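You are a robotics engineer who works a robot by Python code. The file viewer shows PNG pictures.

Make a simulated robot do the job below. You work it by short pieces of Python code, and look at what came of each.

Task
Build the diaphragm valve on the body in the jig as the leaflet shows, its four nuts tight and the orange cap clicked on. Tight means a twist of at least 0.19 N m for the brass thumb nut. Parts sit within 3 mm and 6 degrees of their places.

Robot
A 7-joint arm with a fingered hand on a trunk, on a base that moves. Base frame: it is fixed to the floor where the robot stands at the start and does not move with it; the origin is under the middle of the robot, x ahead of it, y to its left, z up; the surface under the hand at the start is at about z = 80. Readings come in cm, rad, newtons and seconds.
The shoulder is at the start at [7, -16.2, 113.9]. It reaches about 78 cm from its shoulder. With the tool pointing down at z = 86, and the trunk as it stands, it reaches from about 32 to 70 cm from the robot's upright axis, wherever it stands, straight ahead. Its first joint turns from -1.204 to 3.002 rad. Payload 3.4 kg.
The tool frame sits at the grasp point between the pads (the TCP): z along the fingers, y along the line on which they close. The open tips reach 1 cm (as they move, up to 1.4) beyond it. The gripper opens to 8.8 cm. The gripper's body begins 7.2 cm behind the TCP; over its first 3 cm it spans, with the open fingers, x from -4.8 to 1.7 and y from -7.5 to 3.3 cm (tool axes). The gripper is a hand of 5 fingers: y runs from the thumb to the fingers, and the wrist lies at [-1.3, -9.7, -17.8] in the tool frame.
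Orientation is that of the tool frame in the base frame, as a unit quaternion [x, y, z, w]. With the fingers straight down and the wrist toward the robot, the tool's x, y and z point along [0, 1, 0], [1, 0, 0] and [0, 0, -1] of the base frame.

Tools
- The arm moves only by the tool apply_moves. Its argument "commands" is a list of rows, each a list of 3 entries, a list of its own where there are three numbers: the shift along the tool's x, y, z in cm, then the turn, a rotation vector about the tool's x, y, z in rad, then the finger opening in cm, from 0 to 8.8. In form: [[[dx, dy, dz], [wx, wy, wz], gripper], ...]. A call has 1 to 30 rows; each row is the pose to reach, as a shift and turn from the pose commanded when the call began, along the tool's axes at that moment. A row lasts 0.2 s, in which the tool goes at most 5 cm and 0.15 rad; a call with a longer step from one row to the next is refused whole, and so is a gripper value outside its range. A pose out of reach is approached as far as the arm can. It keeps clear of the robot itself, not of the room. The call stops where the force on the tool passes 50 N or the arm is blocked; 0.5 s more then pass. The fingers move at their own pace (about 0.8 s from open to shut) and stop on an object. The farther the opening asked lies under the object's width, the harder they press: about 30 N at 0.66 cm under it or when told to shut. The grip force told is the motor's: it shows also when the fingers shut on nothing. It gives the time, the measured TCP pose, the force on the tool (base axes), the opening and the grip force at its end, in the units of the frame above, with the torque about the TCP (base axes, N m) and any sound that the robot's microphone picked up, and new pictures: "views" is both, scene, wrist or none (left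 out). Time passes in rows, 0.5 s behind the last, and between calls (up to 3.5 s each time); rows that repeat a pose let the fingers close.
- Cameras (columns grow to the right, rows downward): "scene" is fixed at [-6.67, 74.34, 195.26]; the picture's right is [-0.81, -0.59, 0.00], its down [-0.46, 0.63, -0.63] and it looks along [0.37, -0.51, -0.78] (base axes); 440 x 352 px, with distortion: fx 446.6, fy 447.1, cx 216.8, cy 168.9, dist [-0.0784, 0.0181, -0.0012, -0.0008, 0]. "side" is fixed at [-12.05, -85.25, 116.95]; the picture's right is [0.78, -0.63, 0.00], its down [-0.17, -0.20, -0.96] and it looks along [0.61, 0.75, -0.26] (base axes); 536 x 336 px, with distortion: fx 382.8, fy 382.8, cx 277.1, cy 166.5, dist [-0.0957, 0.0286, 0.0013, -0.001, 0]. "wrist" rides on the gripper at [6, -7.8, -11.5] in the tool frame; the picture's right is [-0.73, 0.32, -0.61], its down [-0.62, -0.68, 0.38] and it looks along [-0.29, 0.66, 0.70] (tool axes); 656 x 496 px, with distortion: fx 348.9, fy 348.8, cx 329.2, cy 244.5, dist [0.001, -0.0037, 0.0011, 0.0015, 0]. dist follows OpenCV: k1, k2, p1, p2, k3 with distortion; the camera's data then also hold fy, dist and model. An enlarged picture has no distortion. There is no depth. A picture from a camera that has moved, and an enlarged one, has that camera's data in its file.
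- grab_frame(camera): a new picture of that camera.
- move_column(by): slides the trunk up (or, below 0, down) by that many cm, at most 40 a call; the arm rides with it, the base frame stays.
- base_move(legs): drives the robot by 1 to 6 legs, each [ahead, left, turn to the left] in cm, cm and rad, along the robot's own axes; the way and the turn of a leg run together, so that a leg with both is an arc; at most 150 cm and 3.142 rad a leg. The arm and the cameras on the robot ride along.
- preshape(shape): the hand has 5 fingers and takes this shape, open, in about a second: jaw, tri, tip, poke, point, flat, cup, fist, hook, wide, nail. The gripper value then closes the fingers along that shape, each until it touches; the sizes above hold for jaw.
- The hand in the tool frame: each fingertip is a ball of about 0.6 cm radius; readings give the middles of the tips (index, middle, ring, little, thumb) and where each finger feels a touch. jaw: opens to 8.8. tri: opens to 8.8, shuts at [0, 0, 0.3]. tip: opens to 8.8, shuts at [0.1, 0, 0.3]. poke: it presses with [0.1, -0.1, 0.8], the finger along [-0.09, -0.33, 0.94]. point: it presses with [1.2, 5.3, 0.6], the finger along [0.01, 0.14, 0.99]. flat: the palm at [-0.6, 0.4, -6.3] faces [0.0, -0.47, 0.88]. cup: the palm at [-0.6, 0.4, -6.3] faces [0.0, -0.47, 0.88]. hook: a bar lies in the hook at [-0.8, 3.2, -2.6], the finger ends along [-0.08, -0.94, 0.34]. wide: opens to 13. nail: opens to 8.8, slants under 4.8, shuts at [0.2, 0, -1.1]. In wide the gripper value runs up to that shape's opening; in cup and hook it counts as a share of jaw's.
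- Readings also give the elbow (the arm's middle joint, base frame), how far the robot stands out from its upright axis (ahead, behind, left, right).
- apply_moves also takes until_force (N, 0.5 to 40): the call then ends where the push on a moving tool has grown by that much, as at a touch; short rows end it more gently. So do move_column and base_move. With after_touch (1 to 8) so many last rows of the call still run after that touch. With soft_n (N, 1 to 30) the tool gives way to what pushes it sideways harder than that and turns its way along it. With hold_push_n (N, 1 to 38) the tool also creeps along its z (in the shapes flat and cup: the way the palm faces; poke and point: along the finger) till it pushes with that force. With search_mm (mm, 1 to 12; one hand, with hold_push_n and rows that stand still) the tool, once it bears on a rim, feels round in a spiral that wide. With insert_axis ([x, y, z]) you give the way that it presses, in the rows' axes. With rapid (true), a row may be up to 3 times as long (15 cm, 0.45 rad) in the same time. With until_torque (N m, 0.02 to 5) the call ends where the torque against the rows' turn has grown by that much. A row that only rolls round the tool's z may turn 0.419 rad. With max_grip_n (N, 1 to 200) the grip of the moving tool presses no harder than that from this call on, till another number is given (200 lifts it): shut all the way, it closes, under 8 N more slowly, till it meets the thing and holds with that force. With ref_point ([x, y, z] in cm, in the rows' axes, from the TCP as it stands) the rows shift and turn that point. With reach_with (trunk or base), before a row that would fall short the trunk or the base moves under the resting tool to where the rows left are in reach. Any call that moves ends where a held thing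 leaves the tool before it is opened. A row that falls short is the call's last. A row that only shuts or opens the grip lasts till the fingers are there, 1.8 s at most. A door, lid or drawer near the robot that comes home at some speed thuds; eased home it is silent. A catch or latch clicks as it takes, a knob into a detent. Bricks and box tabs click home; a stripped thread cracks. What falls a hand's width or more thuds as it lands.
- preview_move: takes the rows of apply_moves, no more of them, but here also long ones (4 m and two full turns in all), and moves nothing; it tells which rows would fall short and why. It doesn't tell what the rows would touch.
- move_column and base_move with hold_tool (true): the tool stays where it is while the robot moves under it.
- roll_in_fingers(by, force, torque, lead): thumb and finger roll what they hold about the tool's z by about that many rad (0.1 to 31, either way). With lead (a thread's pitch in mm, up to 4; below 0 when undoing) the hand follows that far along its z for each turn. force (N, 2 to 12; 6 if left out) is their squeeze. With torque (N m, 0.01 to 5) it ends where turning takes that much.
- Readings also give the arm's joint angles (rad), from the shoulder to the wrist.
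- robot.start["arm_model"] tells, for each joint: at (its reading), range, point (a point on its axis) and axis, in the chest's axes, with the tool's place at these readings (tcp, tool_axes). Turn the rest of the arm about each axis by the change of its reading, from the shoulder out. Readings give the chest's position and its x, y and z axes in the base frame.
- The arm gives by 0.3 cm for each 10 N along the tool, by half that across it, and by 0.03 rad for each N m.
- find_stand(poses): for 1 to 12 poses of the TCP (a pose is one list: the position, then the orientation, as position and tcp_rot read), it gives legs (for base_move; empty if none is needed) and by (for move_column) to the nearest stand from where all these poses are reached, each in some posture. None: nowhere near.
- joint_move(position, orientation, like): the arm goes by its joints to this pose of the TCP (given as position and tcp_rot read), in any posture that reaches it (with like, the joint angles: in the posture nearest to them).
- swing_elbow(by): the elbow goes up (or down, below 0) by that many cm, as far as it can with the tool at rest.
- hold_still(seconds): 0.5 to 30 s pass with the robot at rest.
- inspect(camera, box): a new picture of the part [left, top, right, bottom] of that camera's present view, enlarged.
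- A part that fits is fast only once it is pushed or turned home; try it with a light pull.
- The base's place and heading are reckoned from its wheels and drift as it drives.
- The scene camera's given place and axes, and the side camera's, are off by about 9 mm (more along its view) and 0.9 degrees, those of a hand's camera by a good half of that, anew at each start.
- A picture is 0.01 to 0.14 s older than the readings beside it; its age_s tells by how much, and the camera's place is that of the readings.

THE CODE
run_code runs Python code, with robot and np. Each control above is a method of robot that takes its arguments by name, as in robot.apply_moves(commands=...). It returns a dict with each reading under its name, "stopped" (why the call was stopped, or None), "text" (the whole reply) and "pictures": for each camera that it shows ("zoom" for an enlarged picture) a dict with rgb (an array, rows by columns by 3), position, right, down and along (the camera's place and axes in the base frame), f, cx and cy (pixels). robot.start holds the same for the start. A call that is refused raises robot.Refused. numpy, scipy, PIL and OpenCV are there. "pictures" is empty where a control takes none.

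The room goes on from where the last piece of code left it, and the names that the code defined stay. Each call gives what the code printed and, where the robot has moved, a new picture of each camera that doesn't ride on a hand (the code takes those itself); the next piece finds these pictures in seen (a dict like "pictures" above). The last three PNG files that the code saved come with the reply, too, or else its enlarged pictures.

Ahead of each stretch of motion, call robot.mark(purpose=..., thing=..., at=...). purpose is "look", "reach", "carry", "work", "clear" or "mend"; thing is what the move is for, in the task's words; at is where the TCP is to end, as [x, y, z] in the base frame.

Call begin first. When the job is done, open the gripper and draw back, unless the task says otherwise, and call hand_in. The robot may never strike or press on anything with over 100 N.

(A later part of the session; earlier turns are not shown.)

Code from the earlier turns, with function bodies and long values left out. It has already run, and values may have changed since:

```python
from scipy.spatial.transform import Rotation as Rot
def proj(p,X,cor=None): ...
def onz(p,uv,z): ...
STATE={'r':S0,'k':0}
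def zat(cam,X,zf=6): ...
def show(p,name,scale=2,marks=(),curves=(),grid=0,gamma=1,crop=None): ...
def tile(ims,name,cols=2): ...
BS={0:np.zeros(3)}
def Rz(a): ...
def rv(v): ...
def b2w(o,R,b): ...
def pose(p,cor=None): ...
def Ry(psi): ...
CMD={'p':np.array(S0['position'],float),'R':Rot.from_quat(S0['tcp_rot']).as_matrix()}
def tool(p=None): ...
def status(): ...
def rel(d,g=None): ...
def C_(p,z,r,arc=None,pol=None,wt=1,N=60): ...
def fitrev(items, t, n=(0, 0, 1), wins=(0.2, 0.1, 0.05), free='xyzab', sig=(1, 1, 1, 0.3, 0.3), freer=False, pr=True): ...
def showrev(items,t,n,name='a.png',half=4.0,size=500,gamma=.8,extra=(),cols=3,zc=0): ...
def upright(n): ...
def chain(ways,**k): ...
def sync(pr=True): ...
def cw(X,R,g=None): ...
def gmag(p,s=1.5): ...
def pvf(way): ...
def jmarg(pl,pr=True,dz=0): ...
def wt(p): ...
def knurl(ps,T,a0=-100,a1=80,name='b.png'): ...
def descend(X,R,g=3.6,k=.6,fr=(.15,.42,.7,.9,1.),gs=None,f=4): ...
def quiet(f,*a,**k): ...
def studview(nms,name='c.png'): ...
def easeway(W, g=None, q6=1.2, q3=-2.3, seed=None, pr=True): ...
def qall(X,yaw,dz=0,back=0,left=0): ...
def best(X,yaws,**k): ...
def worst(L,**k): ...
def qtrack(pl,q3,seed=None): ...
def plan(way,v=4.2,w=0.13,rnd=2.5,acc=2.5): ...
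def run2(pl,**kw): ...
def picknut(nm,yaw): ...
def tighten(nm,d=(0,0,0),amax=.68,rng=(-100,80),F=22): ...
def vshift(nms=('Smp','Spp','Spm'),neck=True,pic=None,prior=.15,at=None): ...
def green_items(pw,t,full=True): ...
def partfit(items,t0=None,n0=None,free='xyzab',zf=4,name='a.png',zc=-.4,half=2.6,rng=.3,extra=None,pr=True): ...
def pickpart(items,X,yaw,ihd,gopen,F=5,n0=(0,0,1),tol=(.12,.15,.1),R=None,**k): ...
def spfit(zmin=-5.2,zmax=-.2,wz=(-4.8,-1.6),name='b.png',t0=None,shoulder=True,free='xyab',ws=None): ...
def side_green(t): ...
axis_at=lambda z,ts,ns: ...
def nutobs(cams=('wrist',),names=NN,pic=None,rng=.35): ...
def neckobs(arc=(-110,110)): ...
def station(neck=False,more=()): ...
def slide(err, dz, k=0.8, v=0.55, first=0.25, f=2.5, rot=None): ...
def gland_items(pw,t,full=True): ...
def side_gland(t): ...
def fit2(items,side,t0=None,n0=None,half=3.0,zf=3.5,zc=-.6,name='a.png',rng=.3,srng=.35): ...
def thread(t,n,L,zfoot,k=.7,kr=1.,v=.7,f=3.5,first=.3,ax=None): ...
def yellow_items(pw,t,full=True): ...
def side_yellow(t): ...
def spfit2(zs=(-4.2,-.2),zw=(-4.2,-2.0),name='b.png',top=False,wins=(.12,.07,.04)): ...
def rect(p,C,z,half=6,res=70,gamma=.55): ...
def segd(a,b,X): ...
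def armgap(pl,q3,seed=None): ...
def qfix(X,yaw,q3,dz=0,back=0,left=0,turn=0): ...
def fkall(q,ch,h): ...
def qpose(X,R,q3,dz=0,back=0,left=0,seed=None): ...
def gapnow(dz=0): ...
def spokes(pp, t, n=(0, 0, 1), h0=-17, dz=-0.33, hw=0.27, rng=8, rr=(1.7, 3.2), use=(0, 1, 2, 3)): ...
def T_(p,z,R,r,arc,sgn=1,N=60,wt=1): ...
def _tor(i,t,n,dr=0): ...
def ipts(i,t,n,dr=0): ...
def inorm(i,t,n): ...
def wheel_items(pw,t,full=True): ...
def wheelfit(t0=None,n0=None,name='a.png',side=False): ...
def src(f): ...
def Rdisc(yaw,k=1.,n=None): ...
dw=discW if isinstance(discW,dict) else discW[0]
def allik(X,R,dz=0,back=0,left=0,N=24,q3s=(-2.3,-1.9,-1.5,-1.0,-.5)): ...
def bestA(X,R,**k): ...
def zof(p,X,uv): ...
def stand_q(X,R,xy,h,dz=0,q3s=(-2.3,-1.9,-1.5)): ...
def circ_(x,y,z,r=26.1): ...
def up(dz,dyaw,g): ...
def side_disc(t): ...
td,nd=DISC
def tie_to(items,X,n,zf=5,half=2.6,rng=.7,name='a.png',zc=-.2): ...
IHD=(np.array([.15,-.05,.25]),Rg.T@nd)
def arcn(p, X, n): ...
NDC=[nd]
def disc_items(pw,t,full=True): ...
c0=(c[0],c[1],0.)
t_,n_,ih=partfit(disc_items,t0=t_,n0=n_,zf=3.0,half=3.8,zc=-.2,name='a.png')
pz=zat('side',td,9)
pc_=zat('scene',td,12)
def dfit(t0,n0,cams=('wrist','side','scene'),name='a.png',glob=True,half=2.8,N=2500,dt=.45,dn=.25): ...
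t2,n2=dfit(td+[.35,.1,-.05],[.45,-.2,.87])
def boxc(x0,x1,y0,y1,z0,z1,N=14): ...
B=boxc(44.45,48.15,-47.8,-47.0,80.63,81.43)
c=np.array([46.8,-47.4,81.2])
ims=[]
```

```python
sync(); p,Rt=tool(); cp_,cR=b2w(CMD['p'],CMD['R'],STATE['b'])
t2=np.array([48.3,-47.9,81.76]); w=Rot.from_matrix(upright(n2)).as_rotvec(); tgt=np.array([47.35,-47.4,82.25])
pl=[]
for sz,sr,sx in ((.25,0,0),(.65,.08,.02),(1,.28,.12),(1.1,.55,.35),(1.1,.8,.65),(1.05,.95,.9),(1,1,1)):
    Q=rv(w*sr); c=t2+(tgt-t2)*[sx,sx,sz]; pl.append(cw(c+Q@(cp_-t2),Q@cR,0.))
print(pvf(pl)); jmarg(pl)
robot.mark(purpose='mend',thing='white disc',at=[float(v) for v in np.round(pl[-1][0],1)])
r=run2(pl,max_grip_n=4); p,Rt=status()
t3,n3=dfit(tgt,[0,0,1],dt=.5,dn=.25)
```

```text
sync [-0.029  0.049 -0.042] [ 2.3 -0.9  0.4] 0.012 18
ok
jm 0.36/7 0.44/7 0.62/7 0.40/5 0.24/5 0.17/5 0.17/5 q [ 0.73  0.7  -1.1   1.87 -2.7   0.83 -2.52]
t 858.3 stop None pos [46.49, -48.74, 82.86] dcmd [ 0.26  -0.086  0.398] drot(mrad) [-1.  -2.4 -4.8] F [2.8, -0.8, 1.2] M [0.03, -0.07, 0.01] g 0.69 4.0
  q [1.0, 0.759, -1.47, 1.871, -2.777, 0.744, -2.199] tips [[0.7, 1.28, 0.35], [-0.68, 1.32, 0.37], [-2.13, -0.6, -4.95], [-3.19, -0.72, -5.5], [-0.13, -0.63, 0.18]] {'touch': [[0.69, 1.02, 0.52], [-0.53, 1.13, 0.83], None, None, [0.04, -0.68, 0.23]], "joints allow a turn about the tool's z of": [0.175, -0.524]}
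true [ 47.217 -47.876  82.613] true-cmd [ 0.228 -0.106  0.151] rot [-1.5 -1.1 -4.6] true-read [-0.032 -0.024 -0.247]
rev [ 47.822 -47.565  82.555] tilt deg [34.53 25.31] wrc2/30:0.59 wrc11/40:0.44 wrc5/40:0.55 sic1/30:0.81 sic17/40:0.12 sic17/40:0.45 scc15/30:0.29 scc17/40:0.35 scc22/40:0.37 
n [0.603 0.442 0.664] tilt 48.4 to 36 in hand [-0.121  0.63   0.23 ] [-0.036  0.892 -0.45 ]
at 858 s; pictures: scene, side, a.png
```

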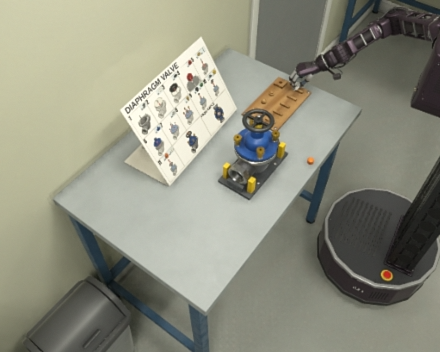

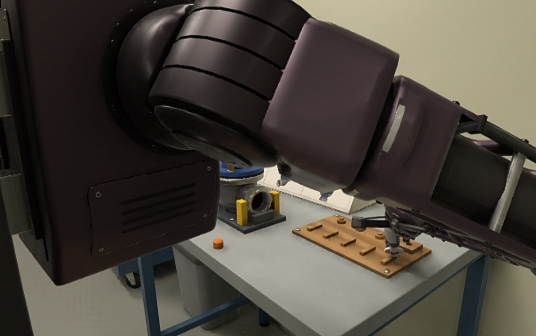

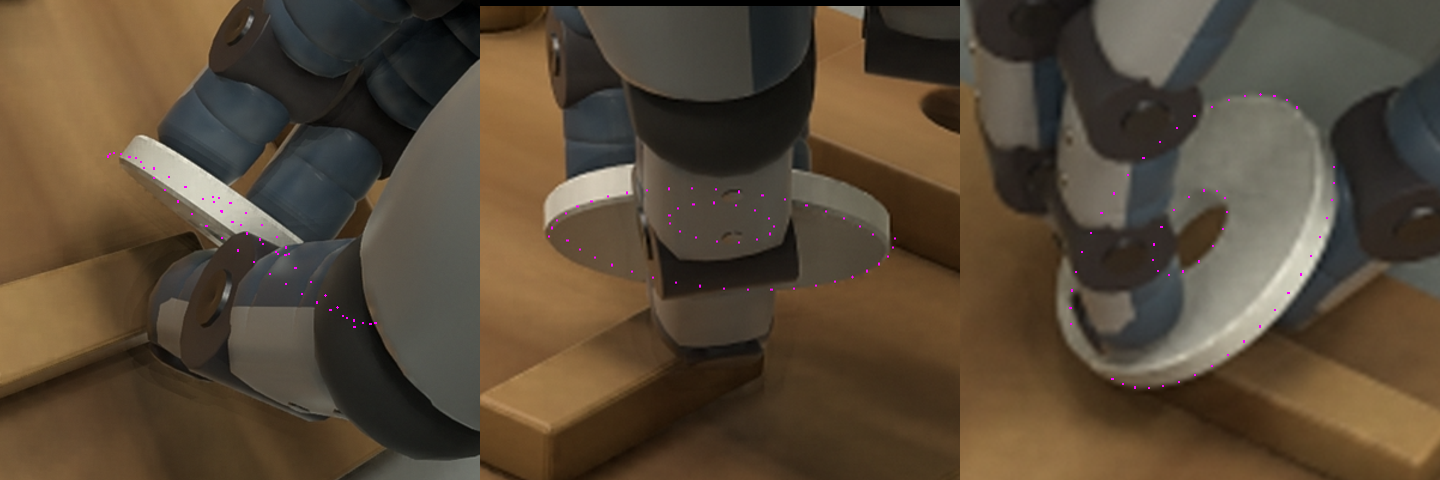

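```python
def Rp(yaw,pitch): return Ry(yaw)@rv([-np.radians(pitch),0,0])
p,Rt=tool(); print(Rt[:,2],np.degrees(np.arctan2(Rt[1,1],Rt[0,1])))
xy=STATE['r']['robot x, y, heading'][:2]
for yaw in (0,10,35,-40):
    for pit in (0,8,15): print(yaw,pit,stand_q(np.array([47.2,-47.4,83.]),Rp(yaw,pit),xy,.097,q3s=(-1.9,-1.5,-1.1)))
t3,n3=dfit(t3,[.62,.45,.64],cams=('side','scene'),dt=.3,dn=.12,name='b.png')
pw=zat('wrist',t3,3.2); it=[C_(pw,-.04,1.795,N=90),C_(pw,-.36,1.795,N=90)]; showrev(it,t3,n3,'a.png',half=3,size=700)
```

```text
[ 0.219  0.136 -0.966] 38.01353176572908
0 0  0.19(-2.49 1.23 -1.43 e111)  0.02(-2.62 1.40 -1.69 e104) -0.11(-2.80 1.53 -1.97 e 97)
0 8  0.10(-2.70 1.31 -1.33 e109) -0.01(-2.83 1.43 -1.63 e102) -0.13(-2.99 1.50 -1.94 e 96)
0 15 -0.02(-2.89 1.39 -1.28 e107) -0.16(-3.02 1.45 -1.59 e101) -0.25( 3.11 1.46 -1.92 e 94)
10 0  0.31(-2.50 1.10 -1.59 e111)  0.15(-2.59 1.26 -1.85 e104)  0.01(-2.72 1.40 -2.12 e 98)
10 8  0.13(-2.74 1.15 -1.47 e109)  0.06(-2.81 1.26 -1.77 e103) -0.04(-2.91 1.35 -2.07 e 96)
10 15 -0.07(-2.94 1.21 -1.39 e108) -0.14(-3.00 1.26 -1.71 e101) -0.22(-3.08 1.29 -2.02 e 95)
35 0  0.49(-2.37 0.76 -2.10 e111)  0.47(-2.38 0.94 -2.36 e105)  0.29(-2.45 1.12 -2.60 e 99)
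35 8  0.21(-2.65 0.71 -1.91 e110)  0.28(-2.59 0.84 -2.24 e104)  0.28(-2.58 0.99 -2.53 e 98)
35 15 -0.06(-2.92 0.69 -1.74 e109)  0.07(-2.80 0.76 -2.11 e103)  0.14(-2.72 0.86 -2.45 e 98)
-40 0 -0.19(-2.25 1.60 -0.89 e110) -0.40(-2.55 1.82 -1.12 e103) -0.53(-2.92 1.95 -1.44 e 97)
-40 8 -0.31(-2.38 1.72 -0.84 e109) -0.50(-2.72 1.91 -1.13 e102) -0.57(-3.14 1.98 -1.48 e 95)
-40 15 -0.42(-2.49 1.83 -0.83 e108) -0.57(-2.89 1.98 -1.15 e100) -0.58( 2.95 1.99 -1.52 e 94)
rev [ 47.845 -47.583  82.565] tilt deg [34.58 25.1 ] sic2/30:0.66 sic15/40:0.20 sic16/40:0.37 scc14/30:0.38 scc18/40:0.65 scc23/40:0.35 
n [0.604 0.438 0.666] tilt 48.2 to 36 in hand [-0.151  0.64   0.224] [-0.039  0.891 -0.452]
at 858 s; pictures: b.png, a.png
```

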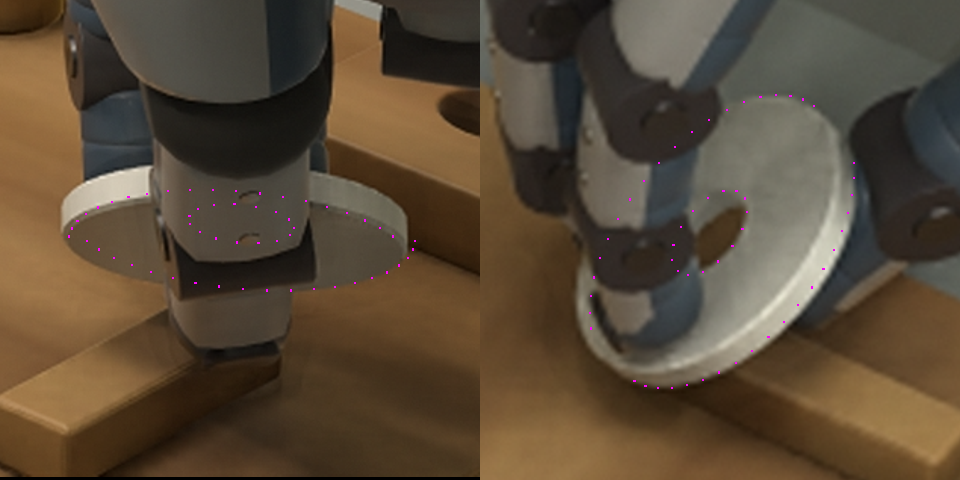

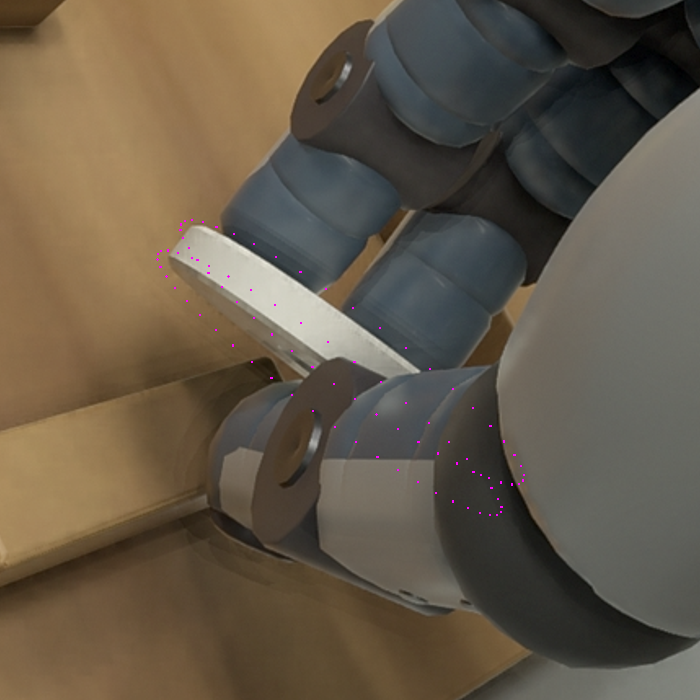

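```python
IHF=(np.array([-.12,.53,.24]),np.array([-.039,.891,-.452]))
def lowedge(t,n):
    d=np.array([0,0,-1.])+n[2]*n; d/=np.linalg.norm(d); return t+1.76*d-.38*n
Rl=Rp(3,0); nl=Rl@IHF[1]; le=lowedge(Rl@IHF[0],nl); print(nl,le)
Xl=np.array([47.8,-47.33,81.4+.5])-le; print(Xl)
p0,R0=CMD['p'].copy(),CMD['R'].copy()
pl=chain([([(p0+[0.05,-.05,1.3],R0,0.),cw(Xl+[0,0,.2],Rl,0.),cw(Xl,Rl,0.)],dict(v=.6,w=.09,rnd=.35,acc=2))]); print(len(pl),pvf(pl)); jmarg(pl)
for p_,R_,g in pl:
    X_,Rw=b2w(p_,R_,STATE['b']); print(np.round(lowedge(X_+Rw@IHF[0],Rw@IHF[1]),2),end=' ')
```

```text
[0.892 0.008 0.452] [ 0.992 -0.088 -1.982]
[ 46.808 -47.242  83.882]
11 ok
jm 0.14/5 0.19/5 0.19/5 0.14/5 0.11/5 0.12/5 0.15/5 0.22/5 0.25/6 0.29/6 0.33/6 q [ 1.62  0.43 -2.15  1.83 -2.42  1.08 -1.28]
[ 48.25 -47.    81.1 ] [ 48.27 -47.02  81.69] [ 48.28 -47.06  82.1 ] [ 48.26 -47.12  82.09] [ 48.22 -47.17  82.09] [ 48.16 -47.22  82.09] [ 48.09 -47.26  82.08] [ 48.01 -47.3   82.09] [ 47.92 -47.32  82.09] [ 47.82 -47.33  82.08] [ 47.8  -47.33  81.9 ]
at 858 s; pictures: scene, side
```

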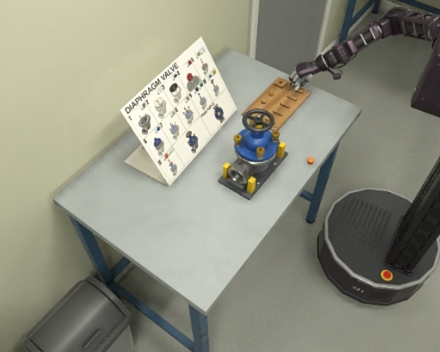

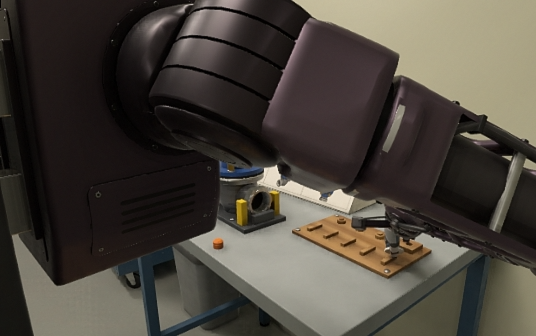

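```python
robot.mark(purpose='mend',thing='white disc',at=[float(v) for v in np.round(pl[-1][0],1)])
r=run2(pl); p,Rt=status()
t3,n3=dfit(p+Rt@IHF[0],Rt@IHF[1],cams=('side','scene'),dt=.3,dn=.1,name='b.png',glob=False)
pw=zat('wrist',t3,3.0); it=[C_(pw,-.04,1.795,N=90),C_(pw,-.36,1.795,N=90)]; showrev(it,t3,n3,'a.png',half=3.6,size=700); print('low',lowedge(t3,n3))
```

```text
t 861.1 stop None pos [45.98, -48.14, 83.82] dcmd [-0.075 -0.015 -0.062] drot(mrad) [-5.7 -0.1  0.9] F [-1.0, -0.3, 0.4] M [-0.01, -0.01, 0.06] g 0.51 3.7
  q [1.213, 0.545, -1.593, 1.84, -2.573, 1.365, -1.658] tips [[0.65, 1.1, 0.31], [-0.66, 1.02, 0.2], [-2.12, -0.52, -5.14], [-3.04, -0.55, -5.63], [-0.09, -0.32, 0.11]] {'touch': [[0.77, 0.5, 0.28], [-0.69, 0.57, 0.31], None, None, [-0.08, 0.26, 0.24]], "joints allow a turn about the tool's z of": [1.571, -1.047]}
true [ 46.721 -47.261  83.822] true-cmd [-0.087 -0.019 -0.06 ] rot [-3.9  0.6  1.3] true-read [-0.012 -0.004  0.002]
rev [ 47.277 -47.277  83.597] tilt deg [51.85  1.04] sic3/30:0.60 sic6/40:0.40 sic4/40:0.25 scc6/30:0.46 scc10/40:0.35 scc10/40:0.37 
n [0.905 0.018 0.425] tilt 64.9 to 1 in hand [-0.045  0.555  0.225] [-0.032  0.904 -0.426]
low [ 47.681 -47.269  81.842]
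at 861 s; pictures: scene, side, b.png, a.png
```

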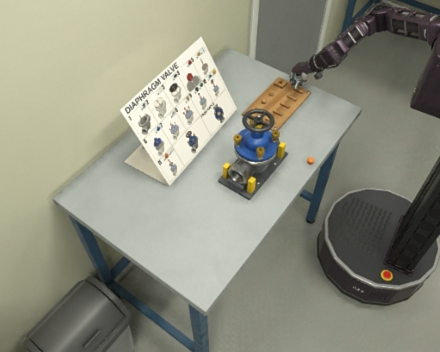

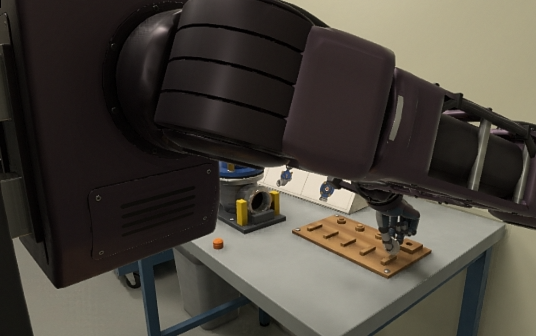

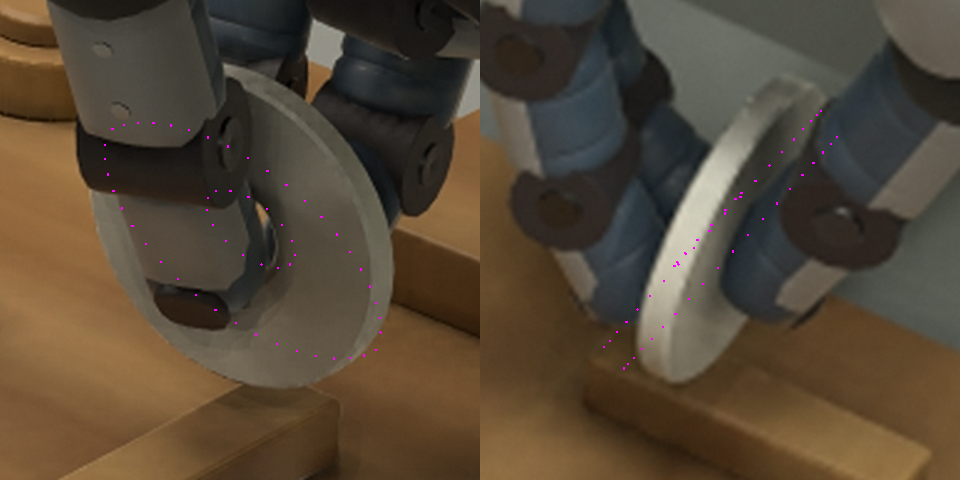

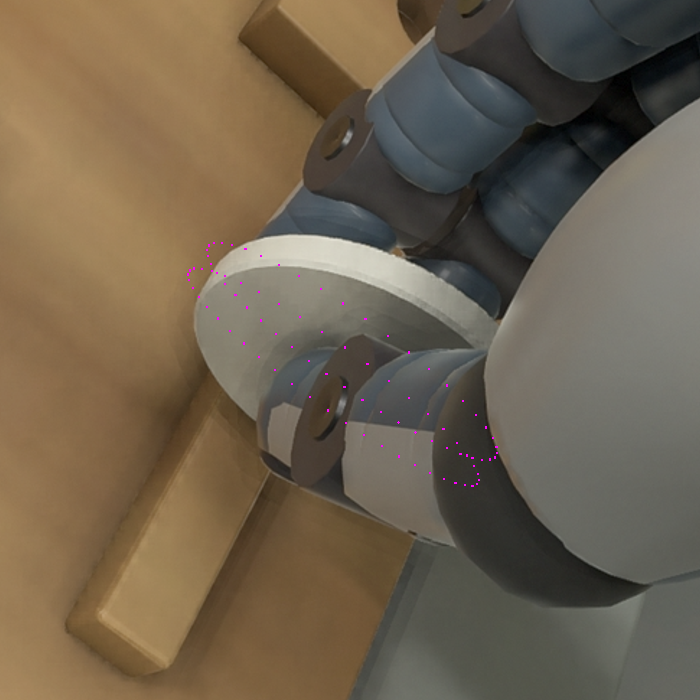

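```python
def rimpts(t,n,o,N=60):
    # outline of the disc seen from o: both rim circles, each where it forms the silhouette
    n=n/np.linalg.norm(n); a=np.cross(n,[0.3,0.9,0.1] if abs(n[1])<.8 else [1,0,0]); a/=np.linalg.norm(a); b=np.cross(n,a); th=np.linspace(0,2*np.pi,N,endpoint=False); U=np.cos(th)[:,None]*a+np.sin(th)[:,None]*b
    v=o-t; far=(U@v<0); z=np.where(far==(v@n>0),-.04,-.36); return t+1.795*U+z[:,None]*n,np.cross(n,U)
def dcem(t0,n0,ps,dt=.3,dn=.15,gens=10,N=250,offs=None,name='a.png',half=2.8):
    G=[gmag(p_,2.5) for p_ in ps]; O=[pose(p_)[0] for p_ in ps]; rg=np.random.default_rng(2); offs=offs or [np.zeros(3)]*len(ps)
    def sc(x):
        v=0
        for p_,(gx,gy),o,of in zip(ps,G,O,offs):
            X,T=rimpts(x[:3]+of,x[3:],o); uv=proj(p_,X); tg=proj(p_,X+.01*T)-uv; tg/=np.linalg.norm(tg,axis=1)[:,None]+1e-9; H,W=gx.shape[:2]
            ix=np.clip(np.round(uv[:,0]).astype(int),0,W-1); iy=np.clip(np.round(uv[:,1]).astype(int),0,H-1)
            v+=np.sqrt(np.linalg.norm(gx[iy,ix]*tg[:,1,None]-gy[iy,ix]*tg[:,0,None],axis=-1)).mean()
        return v
    mu=np.r_[t0,n0/np.linalg.norm(n0)]; sg=np.r_[[dt]*3,[dn]*3]*.6
    for g_ in range(gens):
        X=mu+sg*rg.standard_normal((N,6)); X[:,3:]/=np.linalg.norm(X[:,3:],axis=1)[:,None]; s=np.array([sc(x) for x in X]); E=X[np.argsort(-s)[:16]]; mu=E.mean(0); sg=E.std(0)+.004
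    t,n=mu[:3],mu[3:]/np.linalg.norm(mu[3:]); ims=[]
    for p_,o,of in zip(ps,O,offs):
        u,v=proj(p_,t); h=min(half*p_['f']/np.linalg.norm(t-o),330); ims.append(show(p_,None,240/h,curves=[proj(p_,rimpts(t+of,n,o)[0])],crop=(u-h,v-h,u+h,v+h)).resize((480,480)))
    tile(ims,name,3); p,Rt=tool(); print('t',t,'n',n,'in hand',Rt.T@(t-p),Rt.T@n); return t,n
c=p+Rt@[0,.4,0]; PS=[zat('wrist',c,3),zat('side',c,12),zat('scene',c,14)]
t3,n3=dcem(p+Rt@[-.1,.35,.1],Rt@np.array([0,1,0.]),PS); print('low',lowedge(t3,n3))
```

```text
t [ 47.172 -47.363  83.791] n [ 0.999 -0.002  0.036] in hand [-0.126  0.445  0.03 ] [-0.056  0.998 -0.037]
low [ 46.857 -47.362  82.019]
at 861 s; pictures: a.png
```

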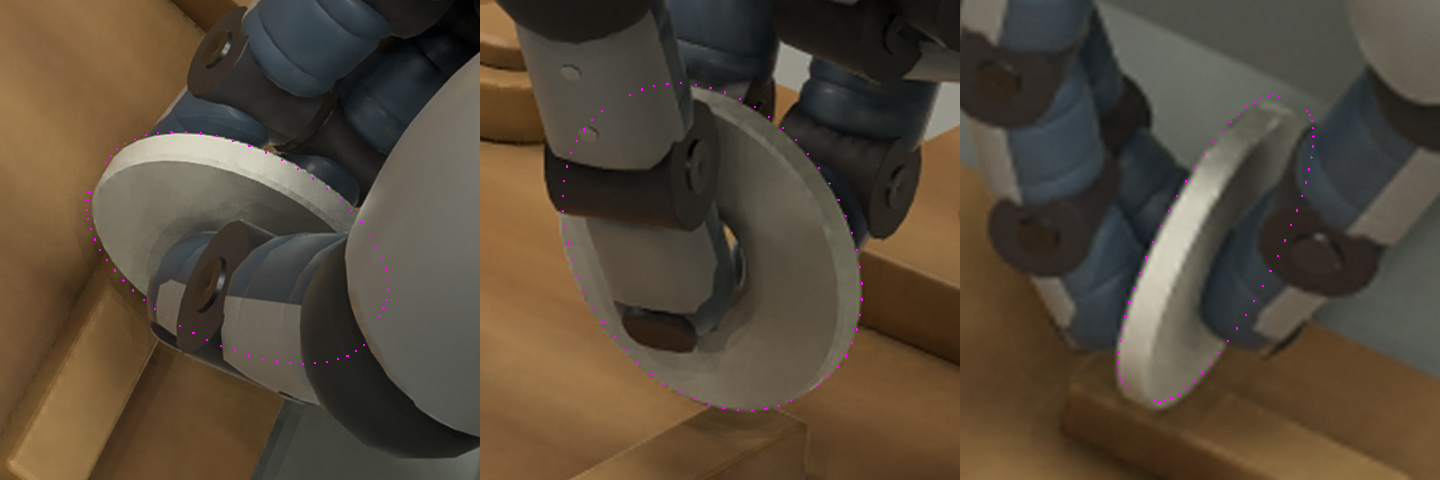

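```python
IHF=(Rt.T@(t3-p),Rt.T@n3)
def wrel(d,g=None): return (CMD['p']+Rz(-BS[STATE['b']][2])@np.array(d,float),CMD['R'],CMD['g'] if g is None else g)
pl=[wrel(d) for d in ([.35,-.02,-.05],[.8,-.03,-.15],[1.05,-.03,-.3],[1.05,-.03,-.45],[1.05,-.03,-.56],[1.05,-.03,-.63],[1.05,-.03,-.66])]
r=run2(pl,until_force=3.5); p,Rt=status()
c=p+Rt@IHF[0]; PS=[zat('wrist',c,3),zat('side',c,11),zat('scene',c,13)]
t3,n3=dcem(c,Rt@IHF[1],PS,dt=.15,dn=.06,half=3.2); print('low',lowedge(t3,n3))
```

```text
t 863.0 stop None pos [47.23, -48.16, 83.26] dcmd [0.125 0.007 0.038] drot(mrad) [-2.8 -0.1  2.3] F [-0.6, 0.1, -0.3] M [-0.01, -0.04, 0.0] g 0.58 3.5
  q [1.372, 0.511, -1.82, 1.778, -2.505, 1.227, -1.536] tips [[0.72, 1.02, 0.22], [-0.66, 1.02, 0.2], [-2.1, -0.45, -5.2], [-2.97, -0.57, -5.63], [-0.09, -0.32, 0.11]] {'touch': [[0.73, 0.53, 0.31], [-0.76, 0.56, 0.28], None, None, [0.04, 0.1, 0.13]], "joints allow a turn about the tool's z of": [1.571, -0.873]}
true [ 47.906 -47.226  83.209] true-cmd [ 0.048  0.046 -0.013] rot [-2.6  0.   1. ] true-read [-0.077  0.038 -0.051]
t [ 48.228 -47.24   83.196] n [0.999 0.048 0.015] in hand [-0.031  0.321  0.014] [-0.005  1.    -0.015]
low [ 47.875 -47.257  81.43 ]
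at 863 s; pictures: scene, side, a.png
```

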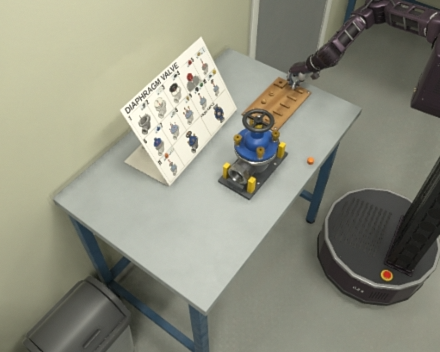

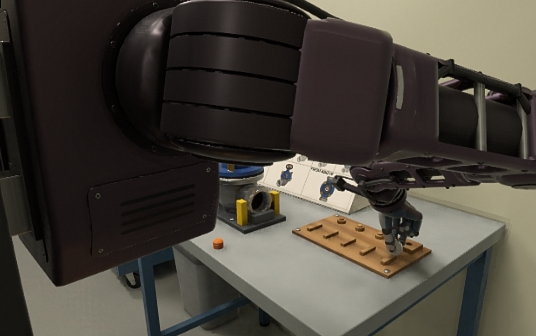

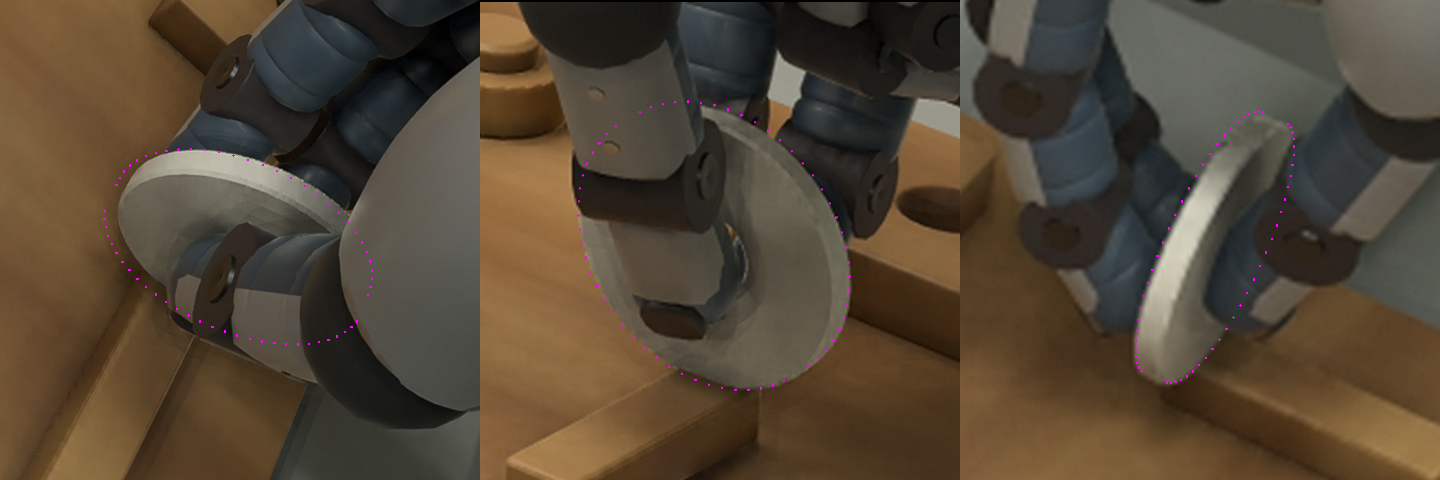

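```python
B=boxc(44.35,48.3,-47.8,-47.0,80.63,81.42,N=24)
pw=zat('wrist',np.array([47,-47.4,82.3]),2.6)
tw_,nw_=dcem(t3+[0,-.15,0],n3,[pw],dt=.2,dn=.05,name='b.png')
ims=[show(pw,None,1.2,curves=[proj(pw,B),proj(pw,rimpts(tw_,nw_,pose(pw)[0])[0])],gamma=.7)]
ts_,ns_=dcem(t3,n3,PS[1:],dt=.15,dn=.05,name='b.png')
for p_ in PS[1:]: ims.append(show(p_,None,1.45,curves=[proj(p_,B),proj(p_,rimpts(ts_,ns_,pose(p_)[0])[0])],gamma=.7))
tile(ims,'a.png',2)
```

```text
t [ 48.381 -47.359  83.196] n [0.998 0.054 0.045] in hand [-0.158  0.467  0.014] [ 0.     0.999 -0.046]
t [ 48.243 -47.219  83.187] n [0.996 0.066 0.055] in hand [-0.011  0.337  0.023] [ 0.012  0.998 -0.055]
at 863 s; pictures: b.png, a.png
```

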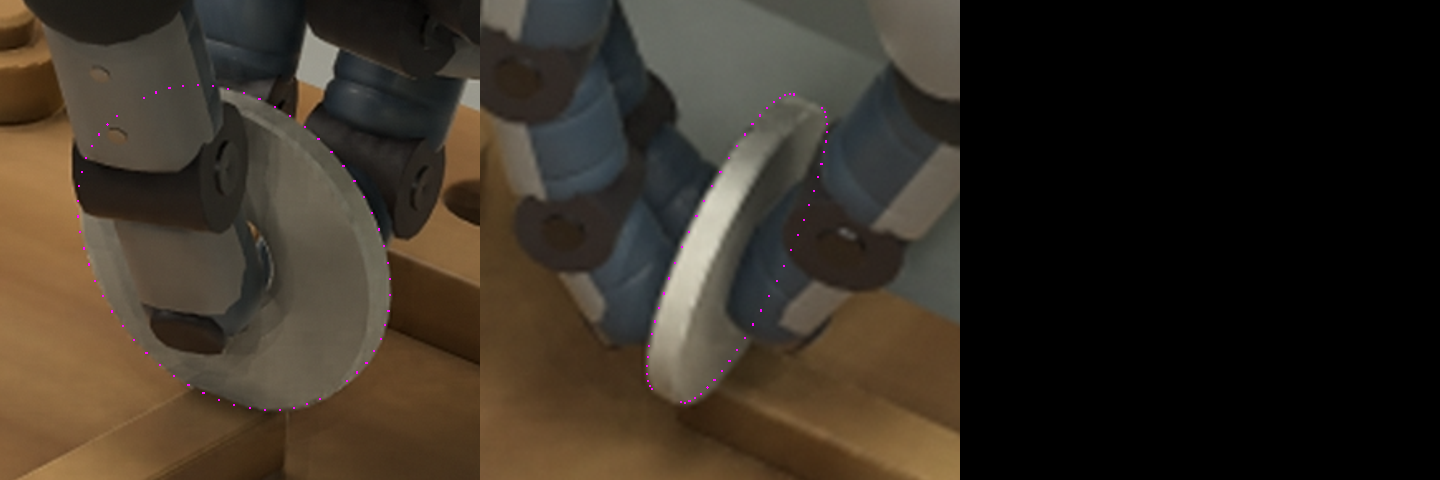

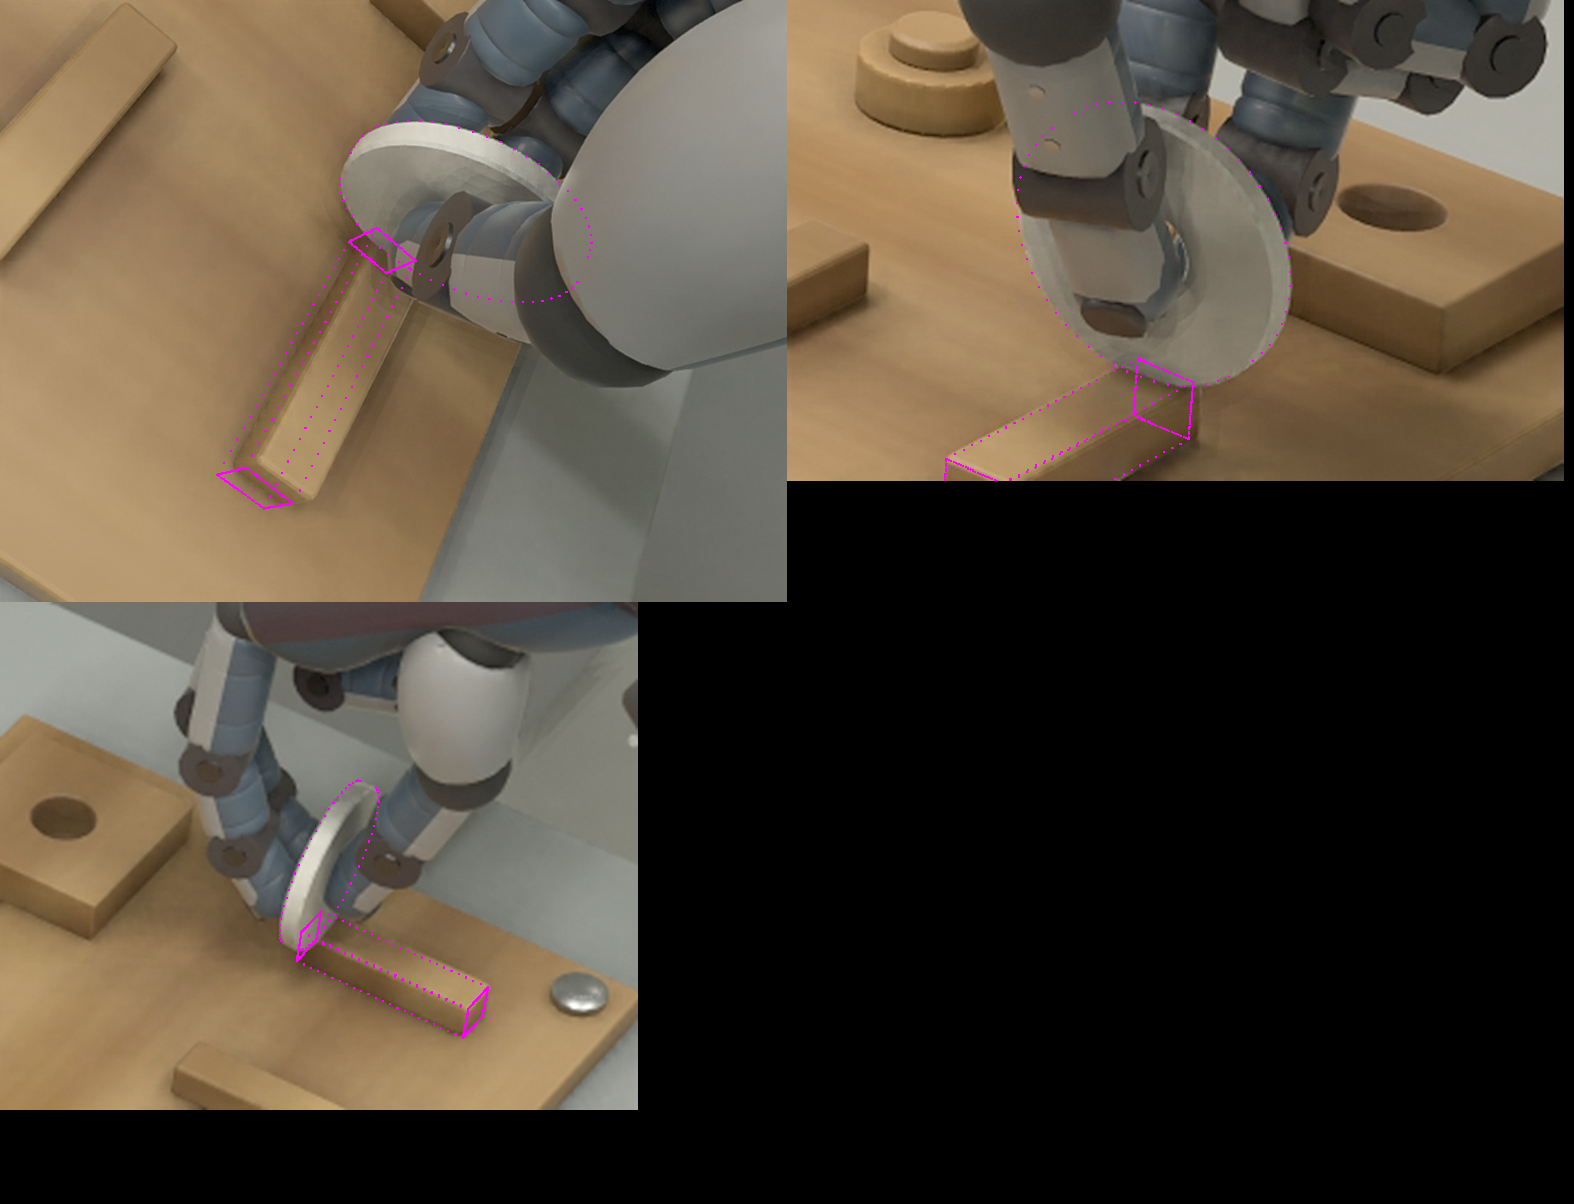

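```python
pl=[wrel(d) for d in ([0,-.17,0],[0,-.19,-.02],[0,-.19,-.1],[-.12,-.19,-.15],[-.35,-.2,-.19],[-.55,-.21,-.22])]
r=run2(pl); p,Rt=status()
c=p+Rt@IHF[0]; PS=[zat('wrist',np.array([47,-47.4,82.3]),2.6),zat('side',c,11),zat('scene',c,13)]
ts_,ns_=dcem(ts_+[-.5,-.18,-.1],ns_+[0,0,.1],PS[1:],dt=.25,dn=.15,name='b.png'); print('low',lowedge(ts_,ns_))
tw_,nw_=dcem(ts_+[.15,-.15,0],ns_,PS[:1],dt=.2,dn=.06,name='b.png'); print('low',lowedge(tw_,nw_))
ims=[show(PS[0],None,.9,curves=[proj(PS[0],B),proj(PS[0],rimpts(tw_,nw_,pose(PS[0])[0])[0])],gamma=.7)]
for p_ in PS[1:]: ims.append(show(p_,None,1.15,curves=[proj(p_,B),proj(p_,rimpts(ts_,ns_,pose(p_)[0])[0])],gamma=.7))
tile(ims,'b.png',3)
```

```text
t 864.7 stop None pos [46.43, -48.41, 83.17] dcmd [-0.123 -0.039  0.168] drot(mrad) [-2.8 -0.1  2.3] F [1.1, 0.5, 1.8] M [0.0, 0.0, 0.01] g 0.57 3.4
  q [1.405, 0.511, -1.88, 1.803, -2.505, 1.211, -1.485] tips [[0.73, 1.02, 0.34], [-0.66, 1.02, 0.2], [-2.1, -0.45, -5.2], [-2.97, -0.57, -5.63], [-0.23, -0.34, 0.13]] {'touch': [[0.62, 0.64, 0.39], [-0.73, 0.44, 0.41], None, None, [-0.05, 0.09, -0.04]], "joints allow a turn about the tool's z of": [1.571, -0.873]}
true [ 47.244 -47.535  82.949] true-cmd [-0.064 -0.053 -0.052] rot [-2.1 -0.3  1.3] true-read [ 0.059 -0.013 -0.221]
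t [ 47.726 -47.501  83.138] n [0.985 0.028 0.168] in hand [ 0.008  0.482 -0.188] [-0.026  0.985 -0.168]
low [ 47.647 -47.504  81.339]
t [ 47.723 -47.732  83.016] n [ 0.989 -0.009  0.149] in hand [-0.223  0.467 -0.067] [-0.062  0.987 -0.149]
low [ 47.61  -47.731  81.219]
at 865 s; pictures: scene, side, b.png
```

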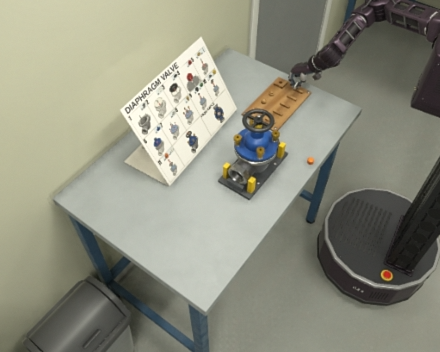

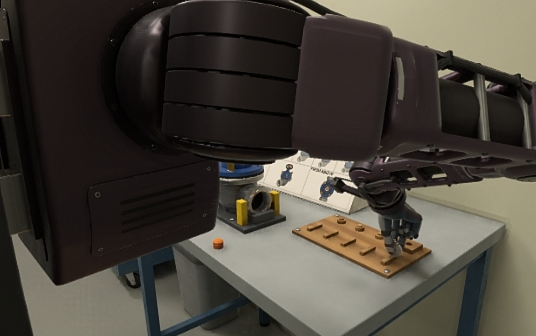

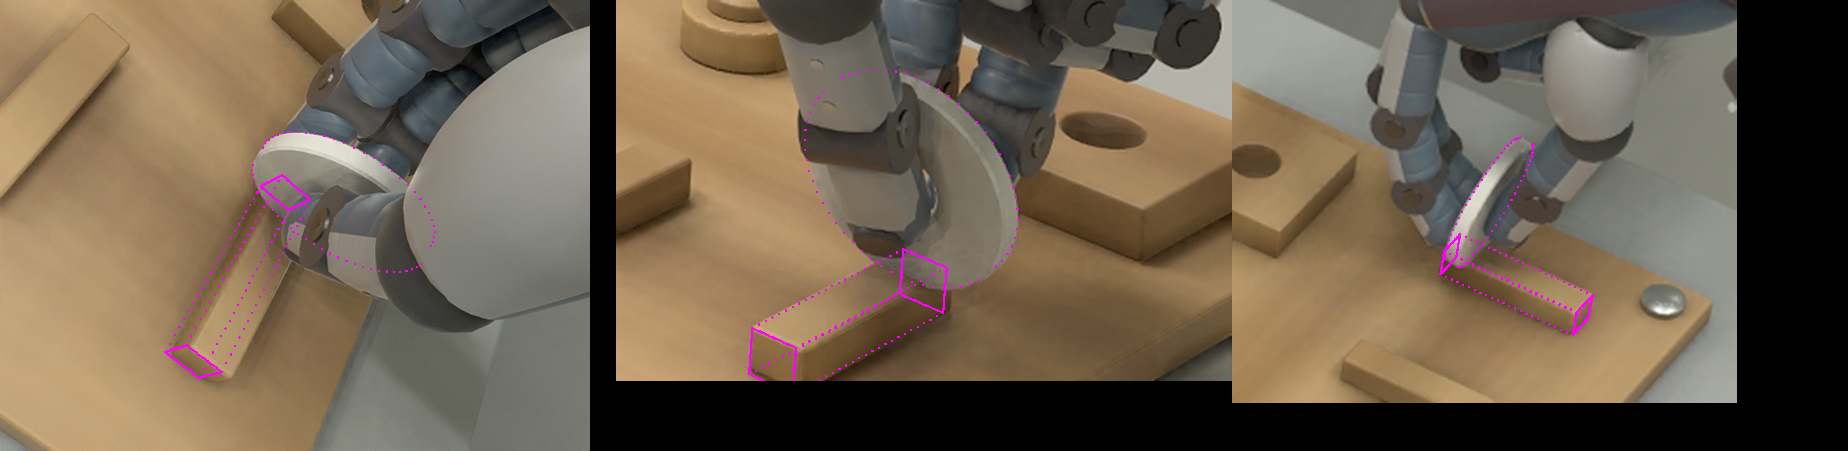

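```python
pl=[wrel([-.3,.02,-.02],0.),wrel([-1.05,.05,-.02],5.0),wrel([-1.45,.06,-.02],5.0),wrel([-1.45,.06,-.02],5.0)]
r=run2(pl); p,Rt=status(); print(r['text'][-200:] if 'sound' in r['text'].lower() else '')
c=np.array([46,-47.4,81.8]); PS=[zat('wrist',c,2.6),zat('side',c,10),zat('scene',c,12)]
tile([show(p_,None,k,gamma=.8) for p_,k in zip(PS,(.9,1.1,1.3))],'a.png',3)
```

```text
t 866.0 stop None pos [45.12, -48.29, 82.84] dcmd [ 0.017  0.005 -0.142] drot(mrad) [-2.8 -0.1  2.3] F [0.4, 0.6, 0.3] M [0.0, 0.01, 0.01] g 4.62 0.1
  q [1.47, 0.497, -1.972, 1.861, -2.498, 1.206, -1.389] tips [[0.7, 3.11, 0.3], [-0.66, 3.07, 0.36], [-2.14, -0.72, -4.73], [-3.1, -0.65, -5.29], [-0.08, -3.05, 0.35]] {"joints allow a turn about the tool's z of": [1.745, -1.047]}
true [ 45.851 -47.447  82.844] true-cmd [-0.007 -0.026 -0.137] rot [-2.9  0.8  1.6] true-read [-0.023 -0.031  0.004]
at 866 s; pictures: scene, side, a.png
```

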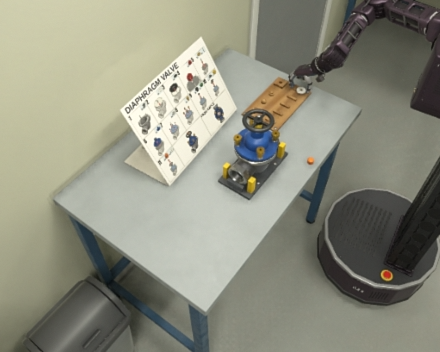

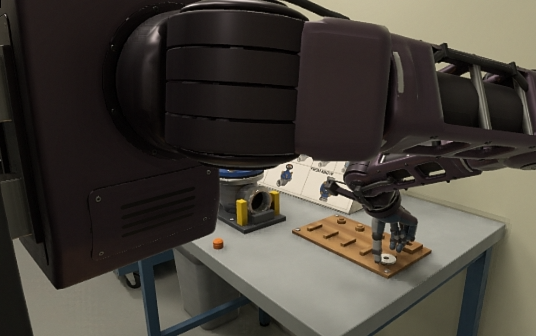

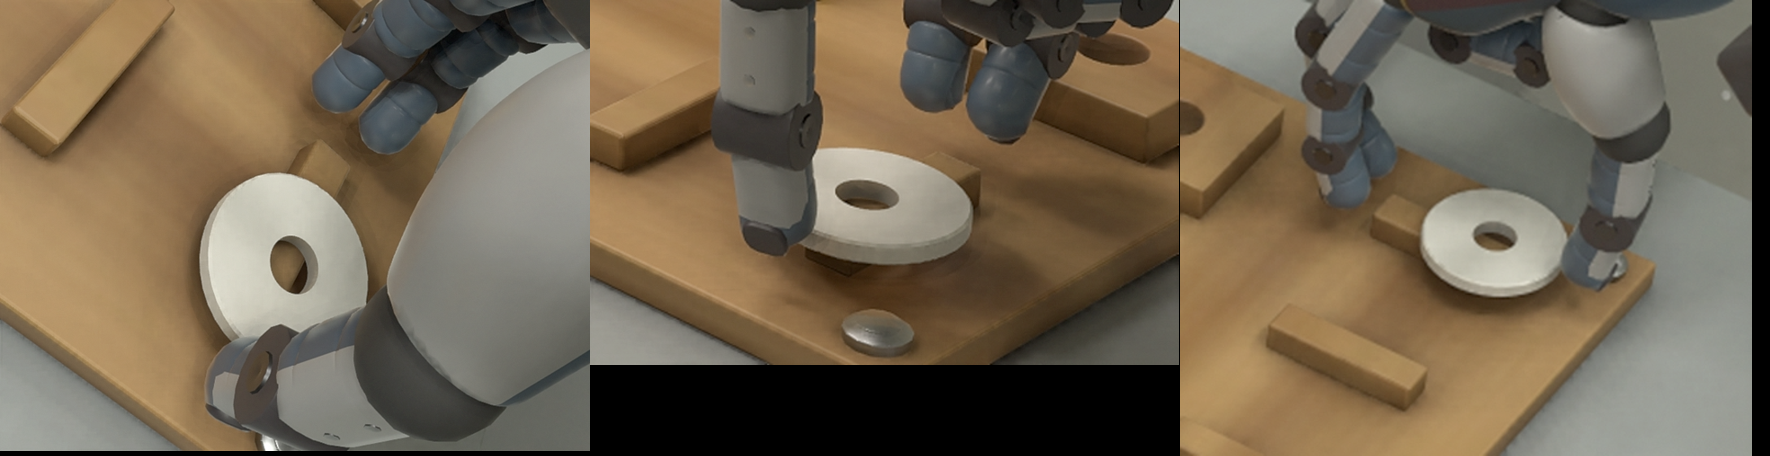

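```python
t4,n4=dfit(np.array([45.2,-47.45,81.8]),[0,0,1],cams=('side','scene'),dt=.4,dn=.1,name='b.png')
NDC[0]=np.array([0,0,1.])
tw_,nw_,ih=partfit(disc_items,t0=t4+[.15,-.2,0],n0=n4,zf=2.8,half=3.6,zc=-.2,name='a.png',rng=.4)
print('offset wrist-fixed',tw_-t4)
```

```text
rev [ 45.266 -47.56   81.849] tilt deg [-0.23 -0.23] sic30/30:0.23 sic28/40:0.15 sic33/40:0.13 scc30/30:0.19 scc40/40:0.15 scc40/40:0.11 
n [-0.004 -0.004  1.   ] tilt 0.3 to -135 in hand [-0.078 -0.589  0.996] [-0.007 -0.005 -1.   ]
rev [ 45.275 -47.708  81.88 ] tilt deg [ 0.31 -0.13] wrc60/60:0.05 wrc51/60:0.08 wrc43/60:0.07 
in hand [-0.227 -0.588  0.966] [-0.005  0.004 -1.   ]
offset wrist-fixed [ 0.009 -0.148  0.031]
at 866 s; pictures: b.png, a.png
```

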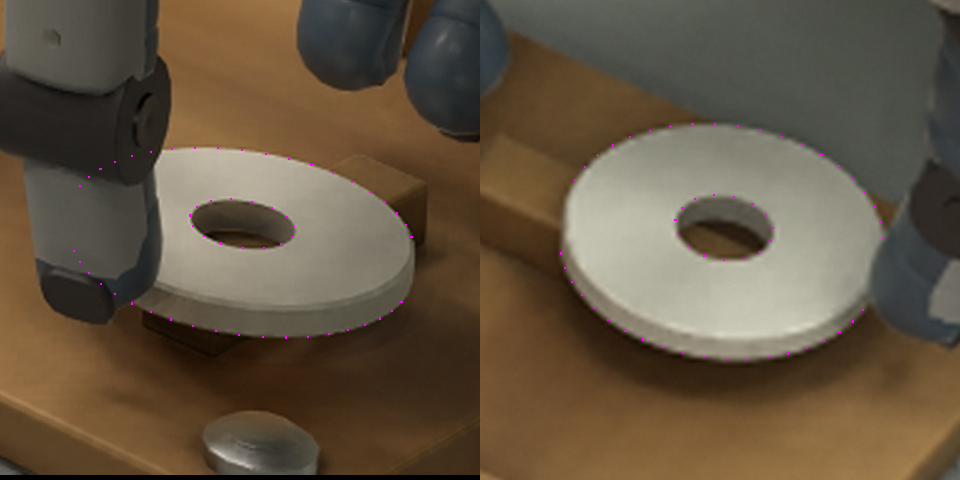

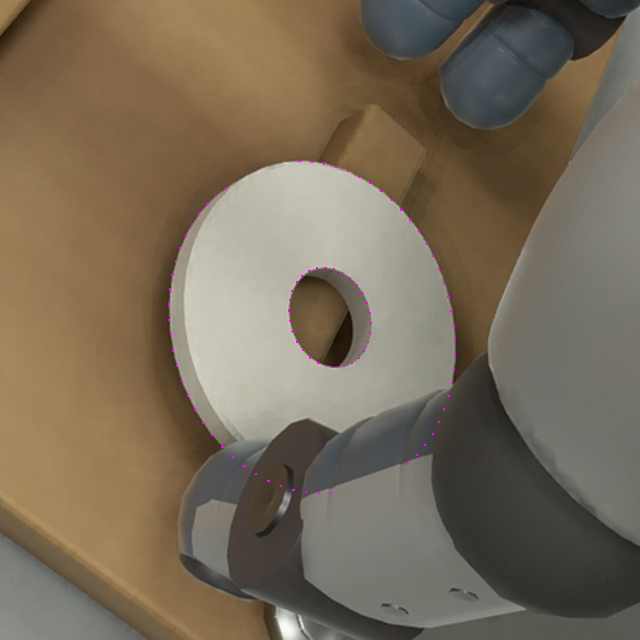

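```python
print('screw',onz(PS[1],(261.8,299),80.9),onz(PS[1],(229,301),80.7),onz(PS[1],(294,304),80.7))
IHD=(np.array([.15,-.12,.25]),np.array([0,0,-1.]))
Rg=Ry(52); Xg=tw_-Rg@IHD[0]; off=t4-tw_
for nm,b in (('middle',(-.55,2.2,.43)),('thumb',(.15,-2.5,.43)),('middle open',(-.55,2.8,.43)),('thumb open',(.15,-3.0,.43))): print(nm,Xg+Rg@np.array(b)+off)
p,Rt=tool(); cp_,cR=b2w(CMD['p'],CMD['R'],STATE['b'])
pl=chain([([cw(np.r_[Xg[:2]*.75+cp_[:2]*.25,cp_[2]],Ry(18),5.0),cw(np.r_[Xg[:2],cp_[2]-.15],Rg,4.6)],dict(v=.6,w=.13,rnd=.2,acc=2)),([cw(Xg+[0,0,.2],Rg,4.6)],dict(v=.35,acc=1.5))])
pl=[(a,b,5.0 if i<5 else 4.6) for i,(a,b,g) in enumerate(pl)]
print(len(pl),pvf(pl)); jmarg(pl)
```

```text
screw [ 42.992 -49.477  80.9  ] [ 42.759 -48.928  80.7  ] [ 43.603 -49.777  80.7  ]
middle [ 47.246 -46.163  81.669]
thumb [ 43.801 -49.435  81.669]
middle open [ 47.616 -45.69   81.669]
thumb open [ 43.493 -49.829  81.669]
11 ok
jm 0.36/6 0.36/5 0.35/5 0.37/5 0.41/5 0.49/5 0.61/5 0.58/7 0.58/7 0.59/7 0.59/7 q [ 1.55  0.63 -2.09  1.75 -2.18  0.48 -2.41]
at 866 s; pictures: scene, side
```

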